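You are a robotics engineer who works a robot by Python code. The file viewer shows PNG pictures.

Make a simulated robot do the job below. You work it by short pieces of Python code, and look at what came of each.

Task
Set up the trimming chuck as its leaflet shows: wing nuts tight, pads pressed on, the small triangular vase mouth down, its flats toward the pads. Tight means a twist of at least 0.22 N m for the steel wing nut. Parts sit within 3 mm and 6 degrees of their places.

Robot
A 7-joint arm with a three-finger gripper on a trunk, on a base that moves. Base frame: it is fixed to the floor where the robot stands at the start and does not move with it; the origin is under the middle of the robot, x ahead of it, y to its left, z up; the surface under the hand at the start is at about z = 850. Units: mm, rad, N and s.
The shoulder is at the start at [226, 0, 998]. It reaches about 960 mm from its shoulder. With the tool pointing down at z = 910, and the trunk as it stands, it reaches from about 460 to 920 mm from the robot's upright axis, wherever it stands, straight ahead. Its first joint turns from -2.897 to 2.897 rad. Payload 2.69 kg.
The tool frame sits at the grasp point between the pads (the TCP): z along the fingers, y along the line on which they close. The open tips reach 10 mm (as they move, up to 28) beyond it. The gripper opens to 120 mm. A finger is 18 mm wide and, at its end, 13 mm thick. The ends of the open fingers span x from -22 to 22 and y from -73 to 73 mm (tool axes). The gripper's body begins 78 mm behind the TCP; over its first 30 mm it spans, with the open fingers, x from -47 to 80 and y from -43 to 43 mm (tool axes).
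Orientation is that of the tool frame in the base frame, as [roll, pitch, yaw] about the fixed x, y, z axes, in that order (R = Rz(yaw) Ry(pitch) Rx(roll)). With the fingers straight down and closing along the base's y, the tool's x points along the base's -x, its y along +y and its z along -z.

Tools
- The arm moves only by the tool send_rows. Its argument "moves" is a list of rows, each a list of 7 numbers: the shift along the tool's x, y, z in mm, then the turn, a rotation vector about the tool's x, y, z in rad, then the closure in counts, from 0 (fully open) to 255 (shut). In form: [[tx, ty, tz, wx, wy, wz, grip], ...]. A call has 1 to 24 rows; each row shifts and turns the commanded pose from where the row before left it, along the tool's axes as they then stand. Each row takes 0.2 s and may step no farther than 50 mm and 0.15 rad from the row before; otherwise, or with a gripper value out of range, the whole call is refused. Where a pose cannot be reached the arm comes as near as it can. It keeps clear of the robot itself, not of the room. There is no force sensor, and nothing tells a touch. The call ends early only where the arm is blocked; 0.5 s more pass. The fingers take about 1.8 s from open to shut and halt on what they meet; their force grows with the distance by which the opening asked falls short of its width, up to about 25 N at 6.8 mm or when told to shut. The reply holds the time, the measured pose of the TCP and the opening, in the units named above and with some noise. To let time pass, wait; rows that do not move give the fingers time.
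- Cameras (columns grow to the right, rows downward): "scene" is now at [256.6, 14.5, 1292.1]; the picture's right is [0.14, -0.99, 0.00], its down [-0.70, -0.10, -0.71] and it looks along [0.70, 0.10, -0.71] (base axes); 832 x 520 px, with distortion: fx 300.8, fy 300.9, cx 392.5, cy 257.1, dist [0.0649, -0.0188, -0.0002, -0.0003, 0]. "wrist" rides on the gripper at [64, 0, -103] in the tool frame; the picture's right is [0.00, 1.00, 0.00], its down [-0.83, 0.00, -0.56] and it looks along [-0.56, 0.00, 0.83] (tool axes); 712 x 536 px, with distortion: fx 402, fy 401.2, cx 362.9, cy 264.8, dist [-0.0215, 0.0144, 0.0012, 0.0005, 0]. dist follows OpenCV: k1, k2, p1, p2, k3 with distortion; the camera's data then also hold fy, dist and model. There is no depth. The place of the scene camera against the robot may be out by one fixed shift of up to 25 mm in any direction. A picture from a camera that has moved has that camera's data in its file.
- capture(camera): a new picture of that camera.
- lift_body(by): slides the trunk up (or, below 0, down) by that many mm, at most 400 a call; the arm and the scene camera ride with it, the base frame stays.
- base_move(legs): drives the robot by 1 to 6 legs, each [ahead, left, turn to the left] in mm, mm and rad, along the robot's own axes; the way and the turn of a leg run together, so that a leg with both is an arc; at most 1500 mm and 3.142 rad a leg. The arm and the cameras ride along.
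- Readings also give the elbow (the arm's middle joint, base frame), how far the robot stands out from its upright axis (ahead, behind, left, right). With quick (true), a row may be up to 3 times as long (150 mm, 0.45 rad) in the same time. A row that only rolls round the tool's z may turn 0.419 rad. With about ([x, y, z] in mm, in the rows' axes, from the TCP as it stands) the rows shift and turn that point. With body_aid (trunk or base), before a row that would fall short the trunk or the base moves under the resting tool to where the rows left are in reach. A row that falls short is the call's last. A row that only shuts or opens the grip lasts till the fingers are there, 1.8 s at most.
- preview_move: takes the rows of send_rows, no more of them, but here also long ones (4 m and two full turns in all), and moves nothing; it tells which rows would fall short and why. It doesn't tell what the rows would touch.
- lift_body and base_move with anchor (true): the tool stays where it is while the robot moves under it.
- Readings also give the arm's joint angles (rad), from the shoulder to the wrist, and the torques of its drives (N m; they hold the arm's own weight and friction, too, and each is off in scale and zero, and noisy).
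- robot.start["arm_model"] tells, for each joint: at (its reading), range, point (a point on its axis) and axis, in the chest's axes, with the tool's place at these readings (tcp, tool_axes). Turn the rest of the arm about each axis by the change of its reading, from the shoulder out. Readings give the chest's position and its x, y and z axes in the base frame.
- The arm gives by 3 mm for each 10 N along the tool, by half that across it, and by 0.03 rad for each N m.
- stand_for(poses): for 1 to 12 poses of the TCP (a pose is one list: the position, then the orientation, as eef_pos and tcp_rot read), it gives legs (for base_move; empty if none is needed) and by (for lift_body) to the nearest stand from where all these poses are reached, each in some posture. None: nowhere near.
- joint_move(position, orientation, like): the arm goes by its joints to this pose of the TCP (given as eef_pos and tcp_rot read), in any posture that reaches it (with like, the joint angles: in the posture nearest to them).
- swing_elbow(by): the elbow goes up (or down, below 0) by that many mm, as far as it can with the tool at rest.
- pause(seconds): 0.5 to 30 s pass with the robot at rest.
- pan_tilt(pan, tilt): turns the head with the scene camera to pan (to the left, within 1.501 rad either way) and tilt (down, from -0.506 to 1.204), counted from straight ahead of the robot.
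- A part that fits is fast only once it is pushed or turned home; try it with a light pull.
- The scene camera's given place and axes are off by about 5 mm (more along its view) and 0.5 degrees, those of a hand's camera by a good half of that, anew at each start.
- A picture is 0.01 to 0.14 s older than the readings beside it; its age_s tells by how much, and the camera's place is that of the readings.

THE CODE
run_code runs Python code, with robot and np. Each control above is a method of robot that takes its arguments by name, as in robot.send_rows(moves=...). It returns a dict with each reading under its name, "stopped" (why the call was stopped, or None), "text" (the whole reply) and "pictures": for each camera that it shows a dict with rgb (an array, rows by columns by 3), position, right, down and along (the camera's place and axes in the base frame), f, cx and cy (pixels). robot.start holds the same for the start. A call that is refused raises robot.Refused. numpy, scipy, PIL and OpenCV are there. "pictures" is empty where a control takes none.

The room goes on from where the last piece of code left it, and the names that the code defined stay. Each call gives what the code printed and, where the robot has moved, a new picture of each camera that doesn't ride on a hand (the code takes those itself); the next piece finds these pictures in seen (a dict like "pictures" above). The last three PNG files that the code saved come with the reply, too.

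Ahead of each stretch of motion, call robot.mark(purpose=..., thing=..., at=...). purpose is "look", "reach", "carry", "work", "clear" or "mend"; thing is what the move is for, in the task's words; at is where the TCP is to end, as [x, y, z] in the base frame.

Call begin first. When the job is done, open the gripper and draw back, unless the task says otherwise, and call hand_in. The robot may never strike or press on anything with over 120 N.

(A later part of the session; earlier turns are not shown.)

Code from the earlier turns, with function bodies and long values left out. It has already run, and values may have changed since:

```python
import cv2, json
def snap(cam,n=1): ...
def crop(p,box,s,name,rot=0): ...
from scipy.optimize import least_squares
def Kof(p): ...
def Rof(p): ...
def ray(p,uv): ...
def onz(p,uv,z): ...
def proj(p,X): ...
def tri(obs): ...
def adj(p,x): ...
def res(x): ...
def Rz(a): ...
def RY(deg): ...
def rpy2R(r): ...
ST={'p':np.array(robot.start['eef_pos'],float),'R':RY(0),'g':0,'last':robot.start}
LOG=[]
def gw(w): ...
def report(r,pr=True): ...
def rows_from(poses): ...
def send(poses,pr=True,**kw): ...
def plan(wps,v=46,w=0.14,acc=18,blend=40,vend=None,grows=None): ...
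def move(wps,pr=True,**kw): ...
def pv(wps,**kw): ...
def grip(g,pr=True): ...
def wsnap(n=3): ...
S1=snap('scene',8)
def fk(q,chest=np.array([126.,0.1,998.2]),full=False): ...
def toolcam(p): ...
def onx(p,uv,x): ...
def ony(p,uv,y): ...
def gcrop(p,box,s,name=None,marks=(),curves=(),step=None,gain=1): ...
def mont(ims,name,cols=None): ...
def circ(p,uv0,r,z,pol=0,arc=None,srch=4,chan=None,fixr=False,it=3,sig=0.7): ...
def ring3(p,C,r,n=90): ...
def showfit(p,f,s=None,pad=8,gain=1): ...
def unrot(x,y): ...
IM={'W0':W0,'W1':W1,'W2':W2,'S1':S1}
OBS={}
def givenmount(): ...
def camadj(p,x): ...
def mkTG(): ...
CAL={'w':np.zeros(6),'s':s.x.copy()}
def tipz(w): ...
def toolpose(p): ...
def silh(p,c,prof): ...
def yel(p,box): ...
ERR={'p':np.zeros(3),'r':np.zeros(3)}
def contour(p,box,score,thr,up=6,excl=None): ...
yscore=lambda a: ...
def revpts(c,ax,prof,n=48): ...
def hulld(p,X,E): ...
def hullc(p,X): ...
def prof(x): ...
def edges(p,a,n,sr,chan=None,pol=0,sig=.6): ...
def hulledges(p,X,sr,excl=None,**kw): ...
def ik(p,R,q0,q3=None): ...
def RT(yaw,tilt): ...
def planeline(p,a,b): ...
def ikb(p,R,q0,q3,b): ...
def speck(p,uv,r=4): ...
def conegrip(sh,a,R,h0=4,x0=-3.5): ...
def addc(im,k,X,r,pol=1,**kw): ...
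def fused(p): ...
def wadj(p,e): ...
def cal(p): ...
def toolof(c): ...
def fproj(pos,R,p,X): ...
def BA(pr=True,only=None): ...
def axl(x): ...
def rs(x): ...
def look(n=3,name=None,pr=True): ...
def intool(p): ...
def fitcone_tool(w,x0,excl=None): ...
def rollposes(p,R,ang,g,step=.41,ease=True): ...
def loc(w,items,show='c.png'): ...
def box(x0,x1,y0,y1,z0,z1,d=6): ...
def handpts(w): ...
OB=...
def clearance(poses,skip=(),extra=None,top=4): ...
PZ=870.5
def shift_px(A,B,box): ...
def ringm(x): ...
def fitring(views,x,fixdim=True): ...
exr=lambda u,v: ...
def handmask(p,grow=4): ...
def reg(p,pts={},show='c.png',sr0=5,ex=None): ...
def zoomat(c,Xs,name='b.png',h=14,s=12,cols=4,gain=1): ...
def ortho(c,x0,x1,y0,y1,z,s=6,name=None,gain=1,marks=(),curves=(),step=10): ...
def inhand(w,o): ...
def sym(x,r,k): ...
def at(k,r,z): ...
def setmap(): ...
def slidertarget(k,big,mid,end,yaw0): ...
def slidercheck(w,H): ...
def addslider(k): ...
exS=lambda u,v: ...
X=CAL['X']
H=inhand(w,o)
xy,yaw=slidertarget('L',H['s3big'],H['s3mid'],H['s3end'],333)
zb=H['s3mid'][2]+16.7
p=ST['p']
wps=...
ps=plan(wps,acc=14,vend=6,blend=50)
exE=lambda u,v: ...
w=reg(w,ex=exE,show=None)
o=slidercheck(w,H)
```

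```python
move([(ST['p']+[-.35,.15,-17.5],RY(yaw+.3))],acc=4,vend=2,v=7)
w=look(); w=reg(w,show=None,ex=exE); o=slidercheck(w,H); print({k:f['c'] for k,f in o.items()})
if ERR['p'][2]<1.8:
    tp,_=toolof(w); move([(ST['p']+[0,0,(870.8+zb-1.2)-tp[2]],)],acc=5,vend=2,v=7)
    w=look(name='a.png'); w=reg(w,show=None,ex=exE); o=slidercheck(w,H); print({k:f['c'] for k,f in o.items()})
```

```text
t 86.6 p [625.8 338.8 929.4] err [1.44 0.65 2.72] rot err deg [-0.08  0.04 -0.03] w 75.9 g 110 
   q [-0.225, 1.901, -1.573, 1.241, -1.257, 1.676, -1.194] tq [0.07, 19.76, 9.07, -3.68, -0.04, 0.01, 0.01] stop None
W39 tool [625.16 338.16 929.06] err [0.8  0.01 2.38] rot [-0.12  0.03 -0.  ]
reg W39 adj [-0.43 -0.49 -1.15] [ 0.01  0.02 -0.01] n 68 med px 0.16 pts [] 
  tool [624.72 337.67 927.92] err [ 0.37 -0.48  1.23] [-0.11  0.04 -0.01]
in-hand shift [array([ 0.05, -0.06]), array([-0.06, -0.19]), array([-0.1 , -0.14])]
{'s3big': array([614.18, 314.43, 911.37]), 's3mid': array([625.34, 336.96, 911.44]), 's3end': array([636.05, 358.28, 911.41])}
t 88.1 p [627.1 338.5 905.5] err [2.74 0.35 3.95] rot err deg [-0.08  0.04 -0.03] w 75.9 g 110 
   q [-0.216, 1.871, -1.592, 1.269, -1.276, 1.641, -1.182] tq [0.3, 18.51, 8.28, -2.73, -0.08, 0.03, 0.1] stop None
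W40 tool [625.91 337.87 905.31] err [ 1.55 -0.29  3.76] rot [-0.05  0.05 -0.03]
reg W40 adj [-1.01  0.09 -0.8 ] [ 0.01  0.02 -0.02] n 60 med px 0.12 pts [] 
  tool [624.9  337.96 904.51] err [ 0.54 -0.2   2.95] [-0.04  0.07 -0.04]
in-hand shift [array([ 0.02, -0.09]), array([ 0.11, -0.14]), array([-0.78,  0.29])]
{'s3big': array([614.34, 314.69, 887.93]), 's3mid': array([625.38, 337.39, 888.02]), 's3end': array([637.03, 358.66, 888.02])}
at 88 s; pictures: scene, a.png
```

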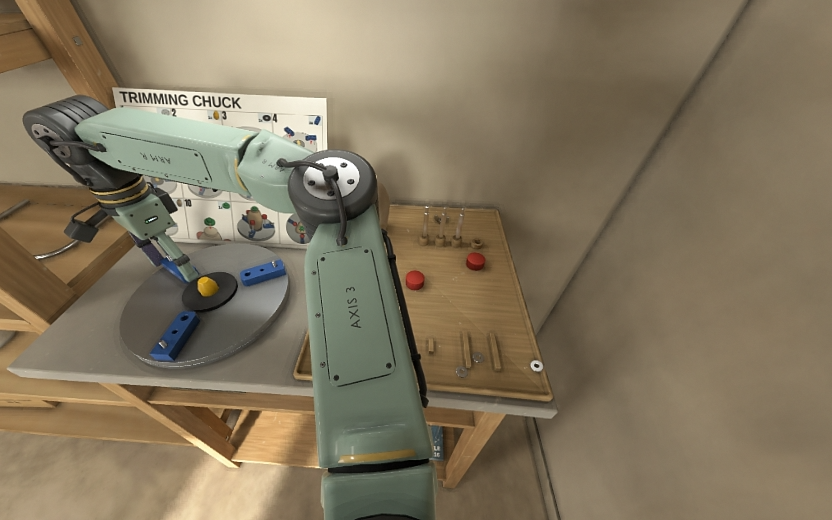

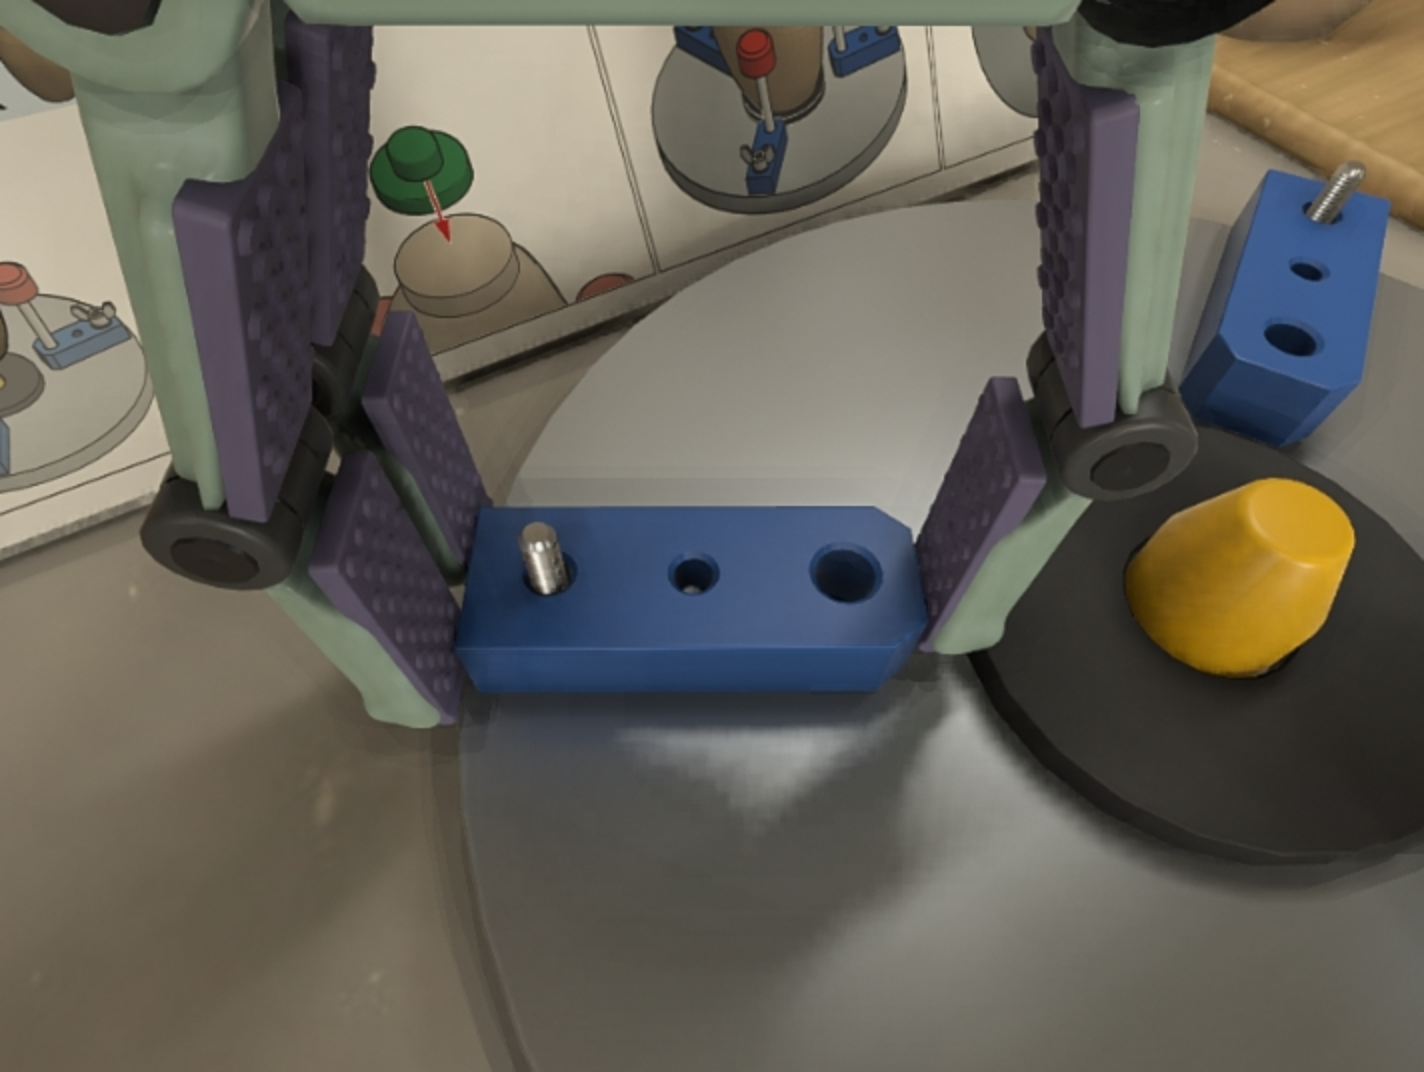

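```python
addslider('L')
w31,w20,w21,w15=[cal(IM[k]) for k in('W31','W20','W21','W15')]
mont([ortho(w31,470,580,-310,-165,858.8,6,gain=1.2),ortho(w31,470,580,-310,-165,865.5,6,gain=1.2),ortho(w20,470,580,-310,-165,858.8,6,gain=1.2),ortho(w20,470,580,-310,-165,865.5,6,gain=1.2)],'a.png',2)
mont([gcrop(w31,(135,280,190,335),8),gcrop(w21,(320,475,370,525),9),gcrop(w15,(45,462,90,507),10),gcrop(w31,(0,35,70,105),6),gcrop(w31,(95,110,160,175),7),gcrop(w21,(255,350,310,405),8)],'b.png',3)
```

```text
at 88 s; pictures: a.png, b.png
```

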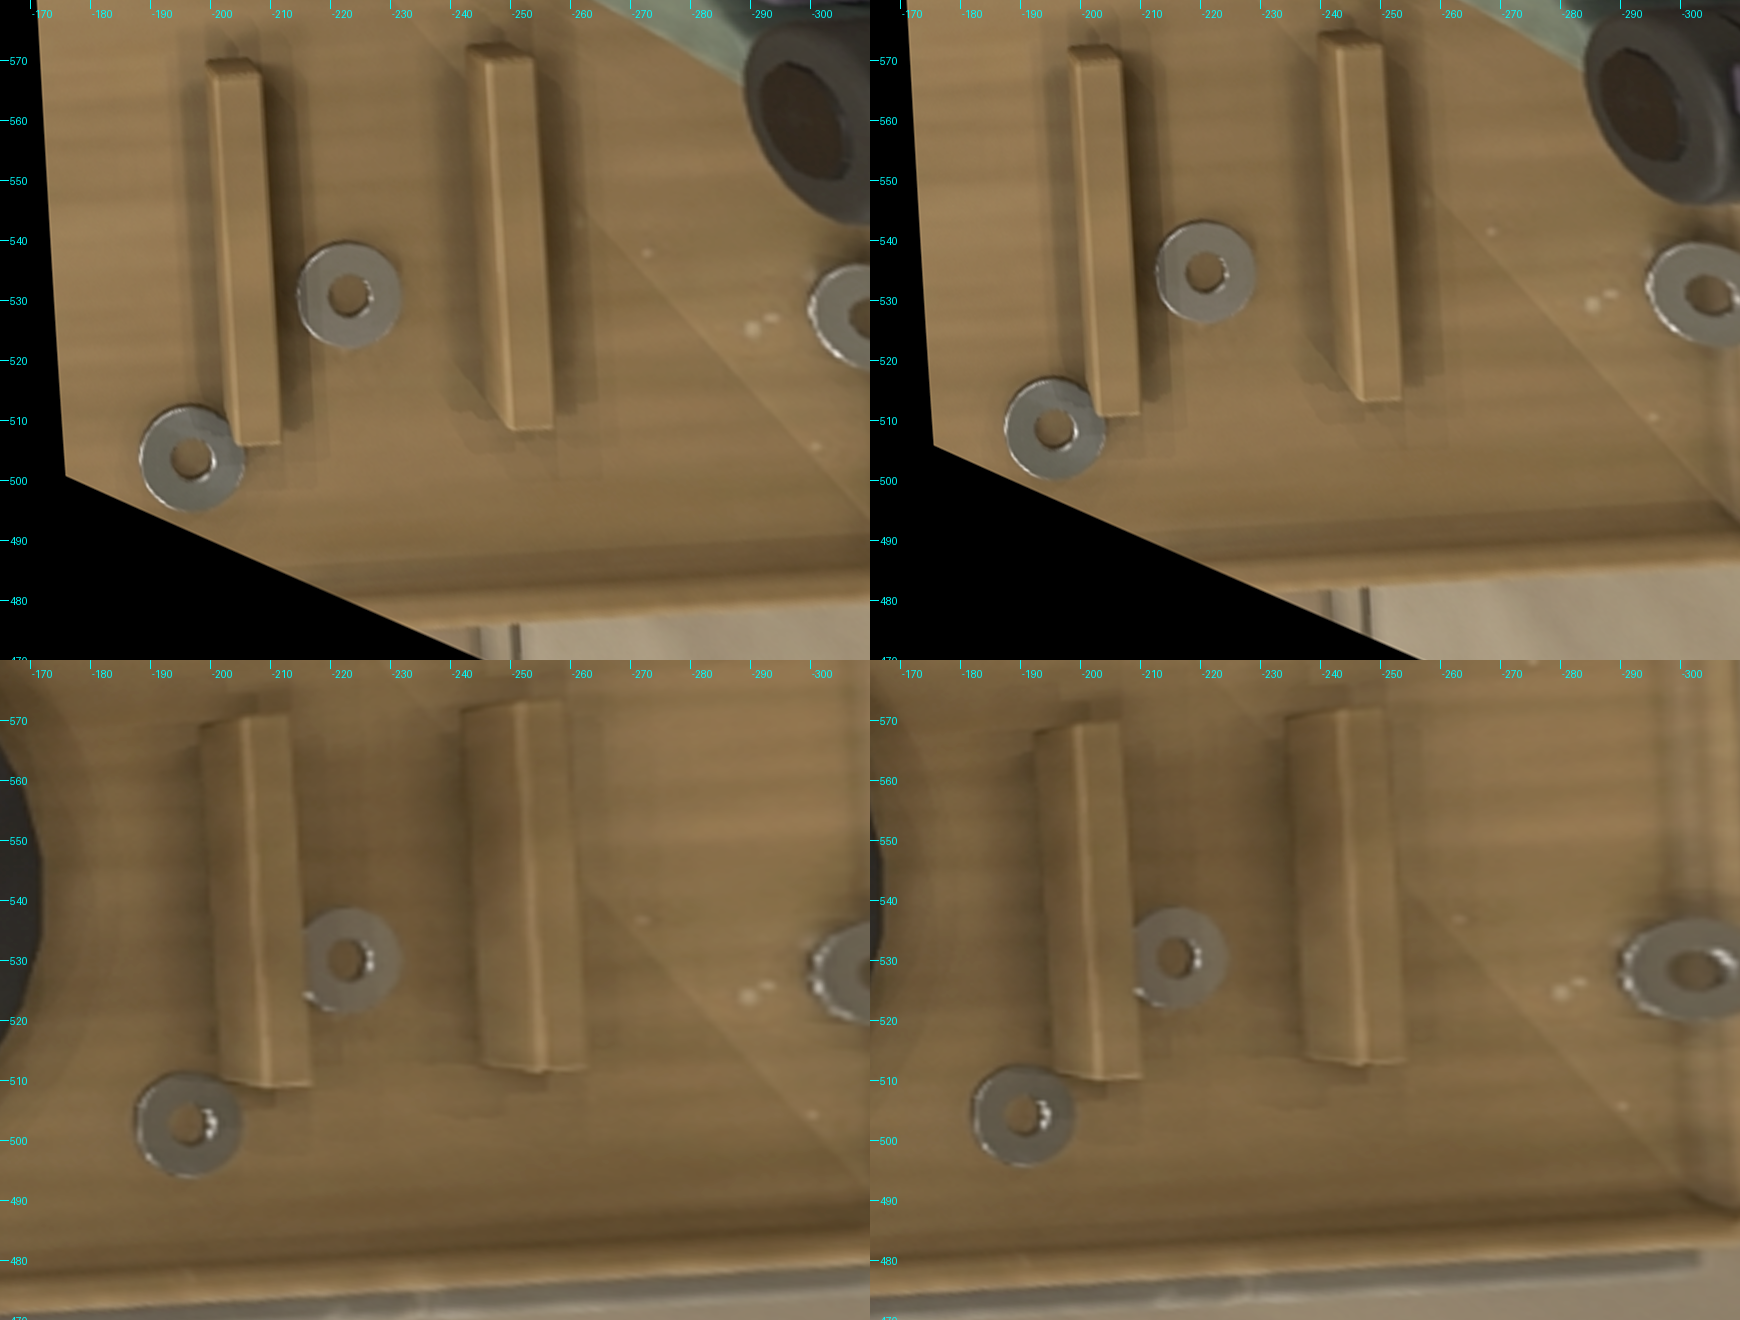

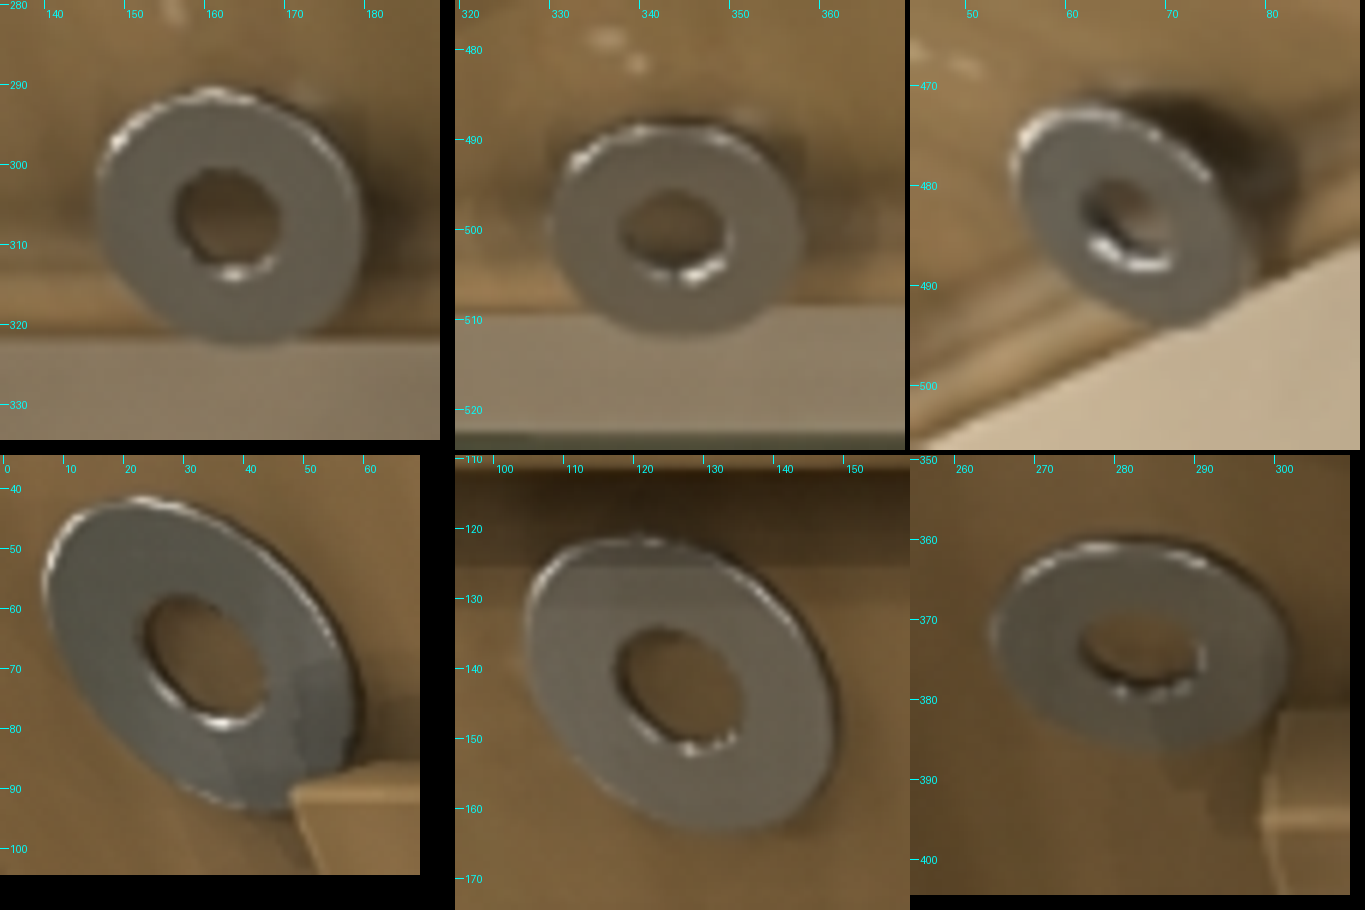

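```python
robot.mark(purpose='clear',thing='blue slider 3',at=[625,338,950])
p=ST['p']+[0,0,2]
send([(p,ST['R'],gw(86))],pr=False)
robot.mark(purpose='reach',thing='washer 1',at=[503,-196,886])
wps=[(p+[0,0,52],None,gw(86)),((506,-185,955),RY(340),gw(25)),((502.5,-196.5,912),None,gw(25))]
ps=plan(wps,acc=14,vend=8,blend=30); clearance(ps,skip=('tray',)); pv(wps); send(ps)
w=look(name='a.png'); print(ST['last']['elbow'])
```

```text
clear: [('slL0', 7.4), ('slL4', 7.7), ('studL', 14.9), ('slL3', 17.2)]
16 rows; every row is in reach
t 92.9 p [ 503.4 -198.3  912.6] err [ 0.9 -1.8  0.6] rot err deg [ 0.09 -0.03 -0.09] w 24.8 g 202 
   q [1.529, 1.749, -1.107, 2.433, -1.096, 1.723, -1.806] tq [-0.87, 10.68, 7.25, -4.63, 0.02, -0.11, 0.09] stop None
W41 tool [ 503.91 -198.03  912.93] err [ 1.41 -1.53  0.93] rot [ 0.14  0.   -0.11]
[284.6, -474.0, 1078.9]
at 93 s; pictures: scene, a.png
```

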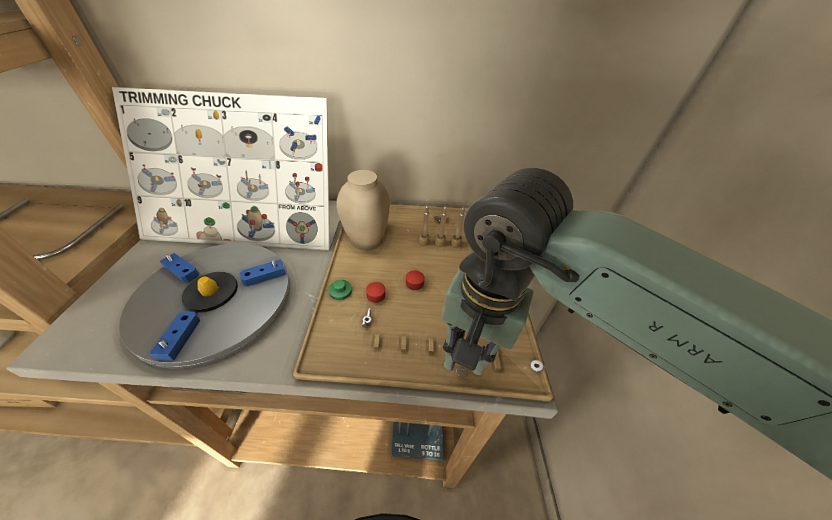

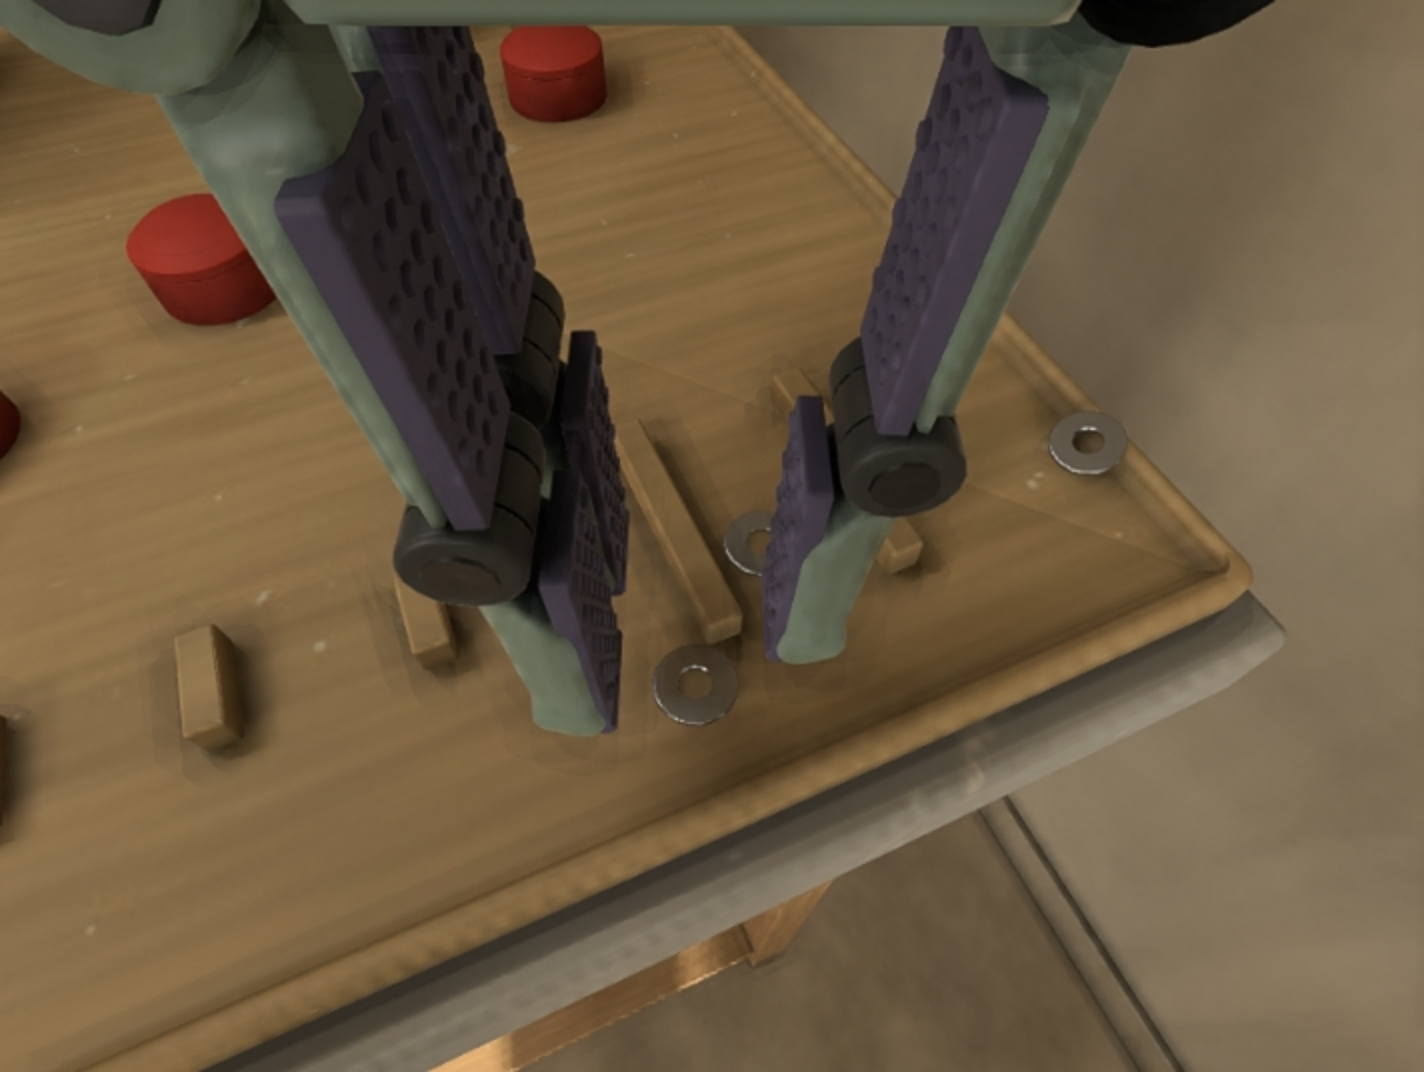

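```python
def foot(p,R,w_):
    out=[]
    for x0,x1,y0,y1 in((-22,-4,w_/2,w_/2+13),(4,22,w_/2,w_/2+13),(-9,9,-w_/2-13,-w_/2)):
        out.append(np.array([[x0,y0,28],[x1,y0,28],[x1,y1,28],[x0,y1,28],[x0,y0,28]])@R.T+p)
    return out
ims=[]
fA=addc('W41','wA',(503,-196.5,858.8),8.6,0,srch=4); addc('W31','wA',(503,-196.5,858.8),8.6,0,srch=3,arc=[(10,290)]); addc('W20','wA',(503,-196.5,858.8),8.6,0,srch=3,arc=[(10,290)]); addc('W21','wA',(503,-196.5,858.8),8.6,0,srch=3,arc=[(10,290)])
addc('W31','wB',(530.5,-223,858.8),8.6,0,srch=3); addc('W20','wB',(530.5,-223,858.8),8.6,0,srch=3,arc=[(140,400)]);
for k,r in(('s2big',5.1),('s2mid',3.2),('s2end',3.3)): pass
mont(ims,'b.png',3)
print(tri([(cal(IM[i]),OBS[i,'wA']) for i in('W41','W31','W20','W21')]))
ortho(w,470,545,-235,-160,858.8,10,'a.png',curves=foot(fA['c'],RY(340),25),gain=1.2)
```

```text
W41 wA [ 502.2  -198.39  858.8 ] 8.76 0.3
W31 wA [ 503.74 -197.27  858.8 ] 8.75 0.18
W20 wA [ 503.31 -196.8   858.8 ] 8.9 0.34
W21 wA [ 502.23 -196.07  858.8 ] 8.83 0.14
W31 wB [ 530.57 -223.04  858.8 ] 8.78 0.11
W20 wB [ 529.89 -222.9   858.8 ] 8.82 0.15
(array([ 502.52, -198.  ,  857.35]), [array([ 1.1, -1.1]), array([0.1, 1.4]), array([-0.8, -0.1]), array([1.6, 0.4])])
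at 93 s; pictures: b.png, a.png
```

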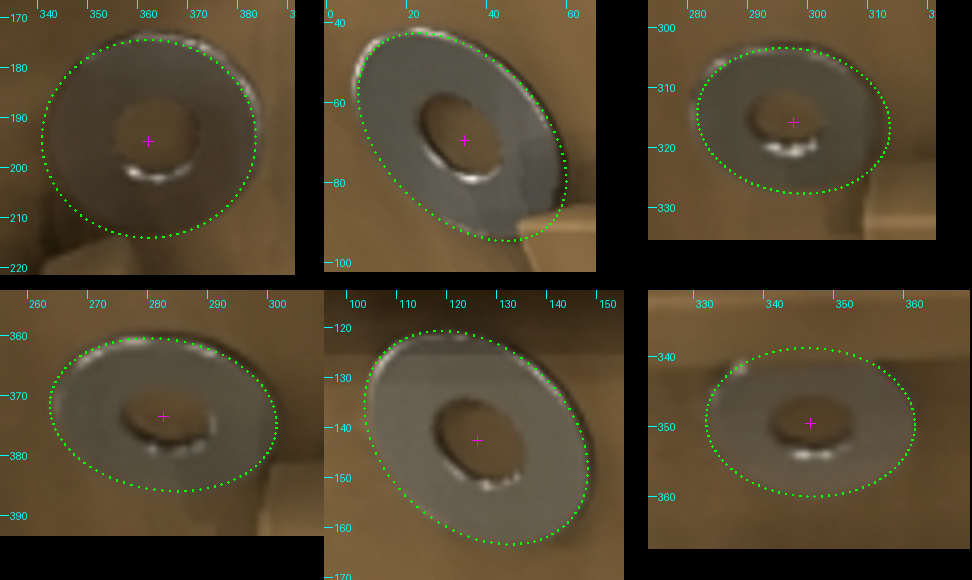

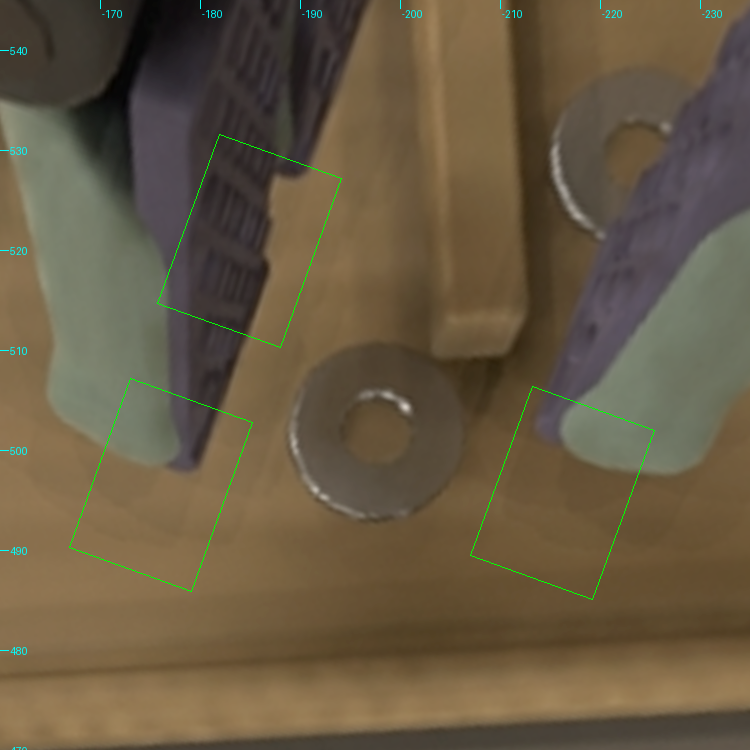

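```python
def relmove(A,B,z,boxes=None,pr=True):
    """camera shift between two nearby views, from the texture of a plane at height z"""
    a,b=cal(A) if 'tp' in A else A,B; M=~handmask(A,8)&~handmask(B,8)
    ga=cv2.cvtColor(A['rgb'],cv2.COLOR_RGB2GRAY); gb=cv2.cvtColor(B['rgb'],cv2.COLOR_RGB2GRAY)
    if boxes is not None:
        m=np.zeros_like(M)
        for x0,y0,x1,y1 in boxes: m[y0:y1,x0:x1]=True
        M&=m
    p0=cv2.goodFeaturesToTrack(ga,250,.01,8,mask=M.astype(np.uint8),blockSize=7)
    p1,st,er=cv2.calcOpticalFlowPyrLK(ga,gb,p0,None,winSize=(15,15),maxLevel=3); p0=p0[st[:,0]>0,0];p1=p1[st[:,0]>0,0]
    Xw=onz(a,p0,z); ok=(Xw[:,0]>478)&(Xw[:,1]>-312)&(Xw[:,0]<940)&(Xw[:,1]<480); Xw=Xw[ok];p1=p1[ok]
    s=least_squares(lambda e:np.r_[(proj(wadj(a,e),Xw)-p1).ravel(),e[3:]/.01],np.zeros(6),loss='cauchy',f_scale=.15,x_scale=[1]*3+[.003]*3)
    if pr: print('relmove',s.x[:3],np.degrees(s.x[3:]),'n',len(Xw),'med',round(np.median(abs(s.fun)),2),'cmd',B['cp']-A['cp'])
    return s.x
move([(ST['p']+[-1.7,.1,-24.9],)],acc=6,vend=3,v=10)
wa=look(); f=circ(wa,fA['c'],8.7,858.8,0,srch=4); print(f['c'],f['r'])
move([(ST['p']+[0,0,-3.5],)],acc=1.5,vend=1,v=1.5)
wb=look(name='a.png'); relmove(IM[wa['id']],IM[wb['id']],857.5)
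```

```text
t 94.3 p [ 502.4 -196.8  888.5] err [ 1.6 -0.4  1.4] rot err deg [-0.03  0.01 -0.2 ] w 24.8 g 202 
   q [1.539, 1.733, -1.169, 2.47, -1.152, 1.684, -1.801] tq [-0.5, 9.9, 7.22, -4.18, -0.09, -0.14, 0.06] stop None
W42 tool [ 501.99 -196.77  888.34] err [ 1.19 -0.37  1.24] rot [ 0.09 -0.04 -0.13]
[ 502.45 -197.12  858.8 ] 8.726109229096904
t 95.0 p [ 502.6 -196.2  886.7] err [1.8 0.2 3.1] rot err deg [-0.05 -0.04 -0.2 ] w 24.8 g 202 
   q [1.539, 1.731, -1.175, 2.473, -1.157, 1.682, -1.801] tq [0.21, 9.99, 6.49, -3.6, -0.2, -0.18, 0.03] stop None
W43 tool [ 502.62 -196.19  886.43] err [1.82 0.21 2.83] rot [ 0.01  0.02 -0.17]
relmove [ 0.43  0.15 -1.55] [-0.13  0.66 -0.04] n 58 med 0.63 cmd [ 0.   0.  -3.5]
at 95 s; pictures: scene, a.png
```

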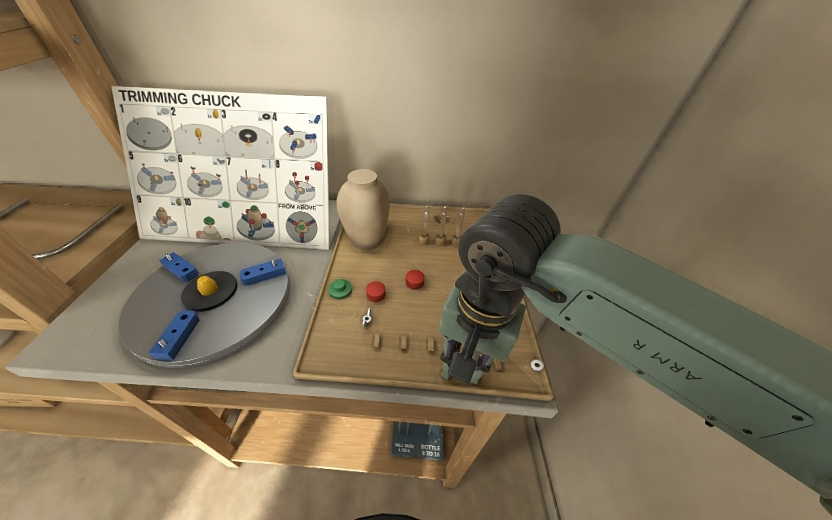

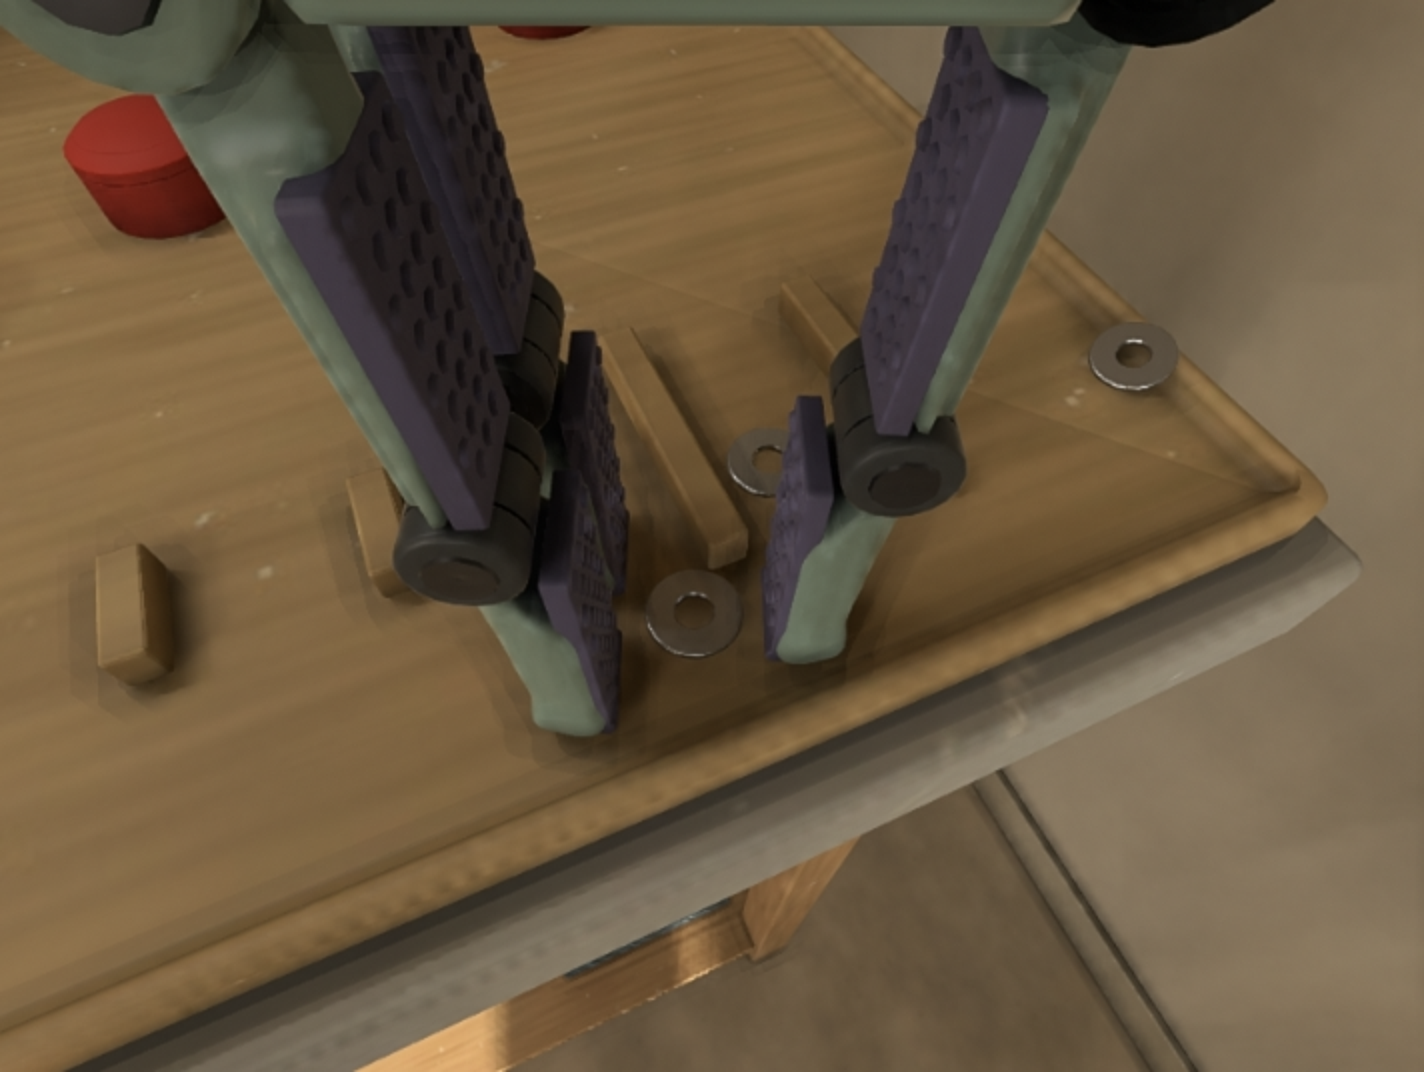

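```python
p=ST['p']+[0,0,.8]
send([(p,ST['R'],ST['g']),(p,ST['R'],gw(13))])
w=look(name='a.png'); gcrop(w,(310,180,420,280),8,'b.png',gain=1.4)
```

```text
t 95.8 p [ 501.6 -196.1  887.4] err [0.8 0.3 3. ] rot err deg [-0.05 -0.04 -0.09] w 12.8 g 227 
   q [1.539, 1.731, -1.171, 2.473, -1.155, 1.682, -1.799] tq [-0.87, 9.76, 6.37, -3.03, -0.14, -0.18, 0.1] stop None
W44 tool [ 501.12 -195.79  887.26] err [0.32 0.61 2.86] rot [ 0.   -0.01 -0.09]
at 96 s; pictures: scene, a.png, b.png
```

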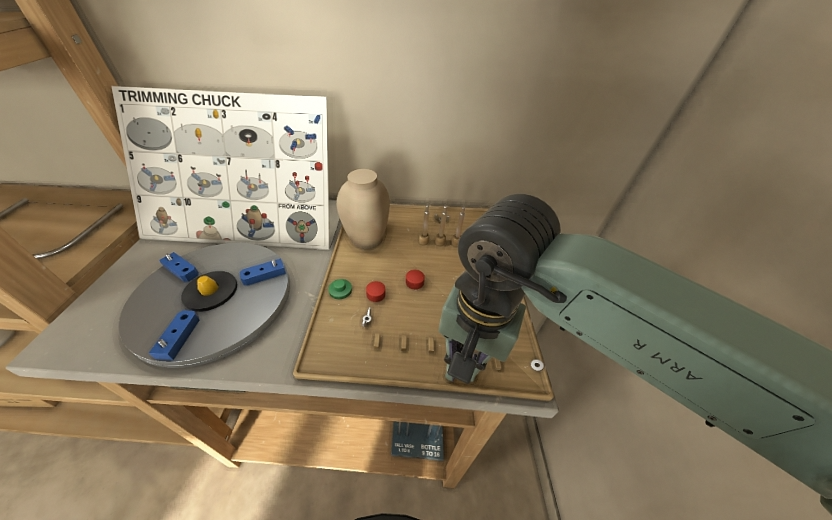

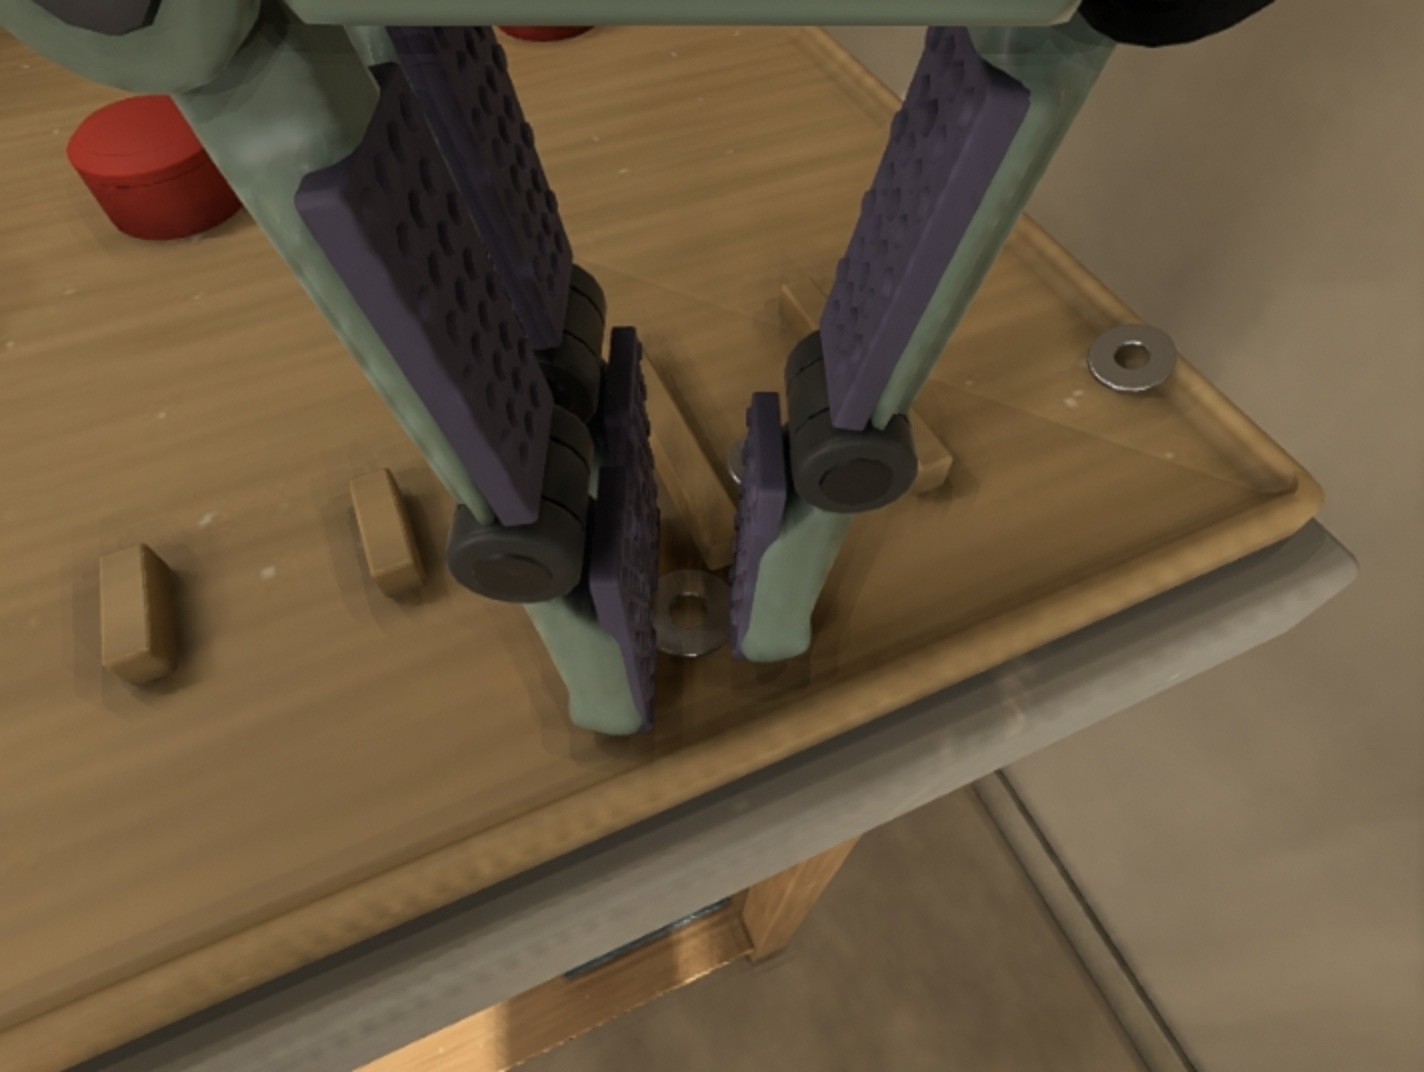

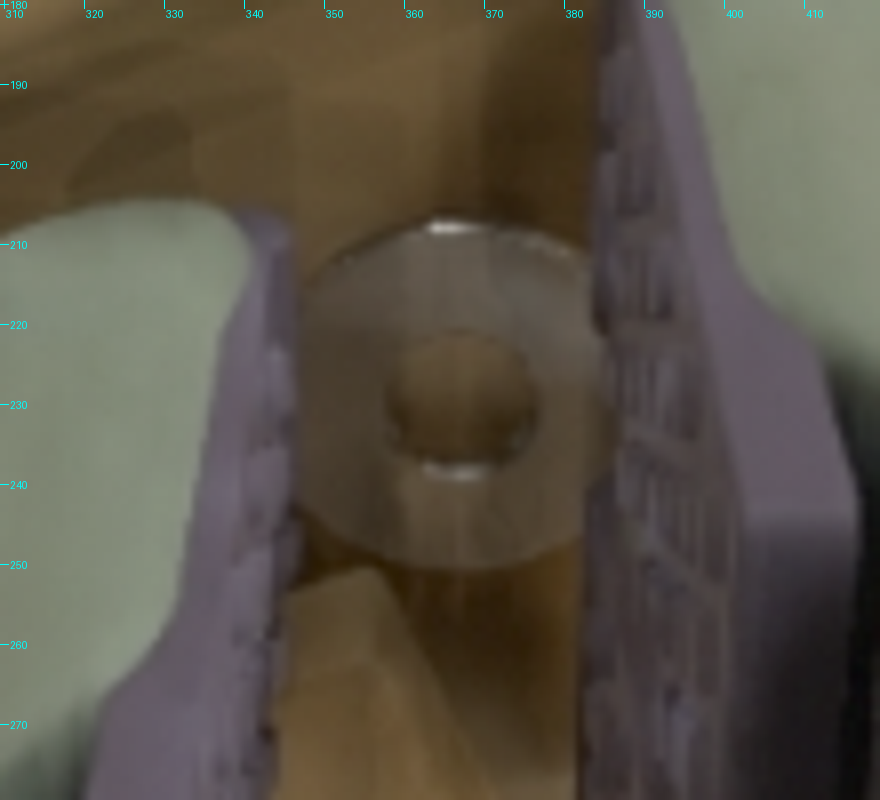

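```python
for L in LOG[-4:]: print(fk(L['q'],np.array(ST['last']['chest position']))[0],L['cp'])
robot.mark(purpose='carry',thing='washer 1',at=[648,158,917])
move([(ST['p']+[0,0,9],)],acc=2,v=3)
w=look(); mont([gcrop(IM['W44'],(310,180,420,280),6,gain=1.4),gcrop(w,(310,180,420,280),6,gain=1.4)],'b.png')
```

```text
[ 503.23 -198.53  911.68] [ 502.5 -196.5  912. ]
[ 501.63 -197.6   888.67] [ 500.8 -196.4  887.1]
[ 501.31 -197.51  886.52] [ 500.8 -196.4  883.6]
[ 501.4  -197.07  887.57] [ 500.8 -196.4  884.4]
t 97.0 p [ 501.4 -196.7  895. ] err [ 0.6 -0.3  1.6] rot err deg [-0.05 -0.04 -0.2 ] w 12.8 g 227 
   q [1.538, 1.74, -1.148, 2.464, -1.134, 1.693, -1.799] tq [-0.25, 10.79, 7.37, -4.62, 0.06, -0.02, 0.06] stop None
W45 tool [ 501.11 -196.41  895.36] err [ 0.31 -0.01  1.96] rot [-0.   -0.06 -0.17]
at 97 s; pictures: scene, b.png
```

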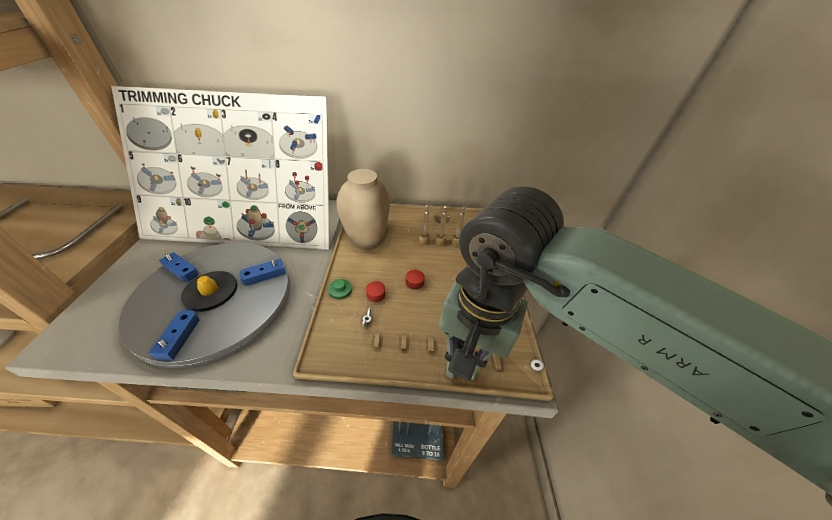

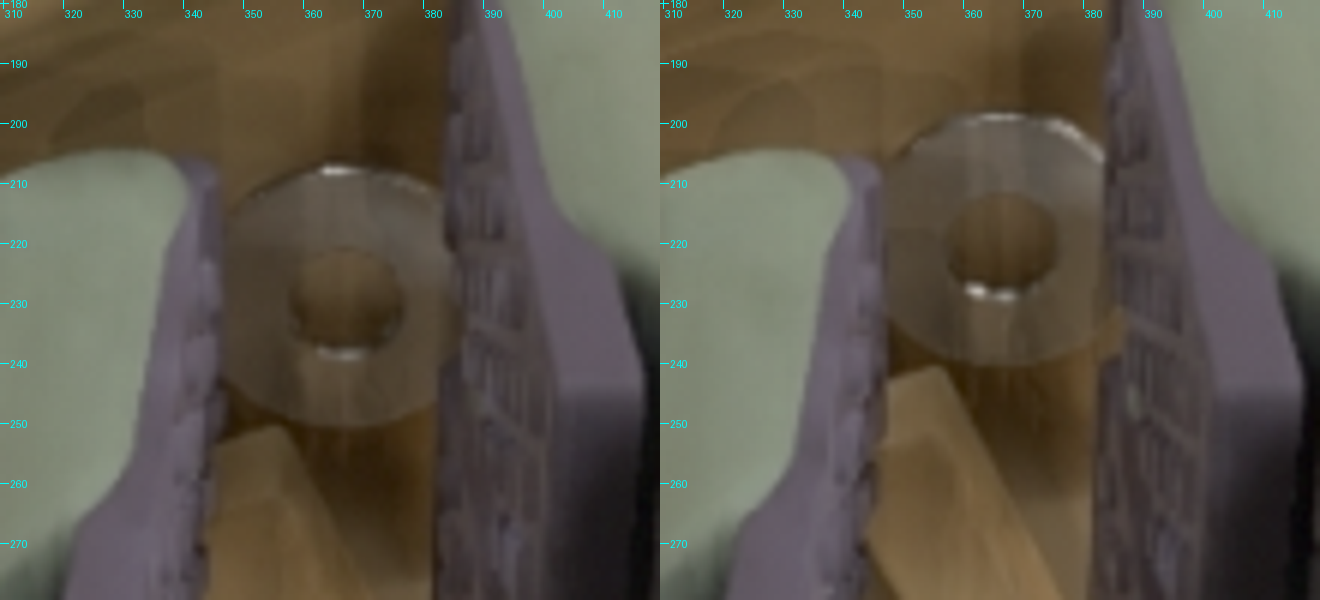

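```python
mont([gcrop(IM['W20'],(150,205,225,280),9,gain=1.3),gcrop(IM['W20'],(505,170,595,260),7,gain=1.3),gcrop(IM['W16'],(275,195,335,255),11,gain=1.3),gcrop(IM['W16'],(395,160,455,220),11,gain=1.3)],'a.png',2)
mont([gcrop(IM['W43'],(280,190,345,255),10,gain=1.7),gcrop(IM['W43'],(390,155,455,220),10,gain=1.7),gcrop(S1,(500,160,545,215),11),gcrop(S1,(565,160,610,215),11)],'b.png',2)
```

```text
at 97 s; pictures: a.png, b.png
```

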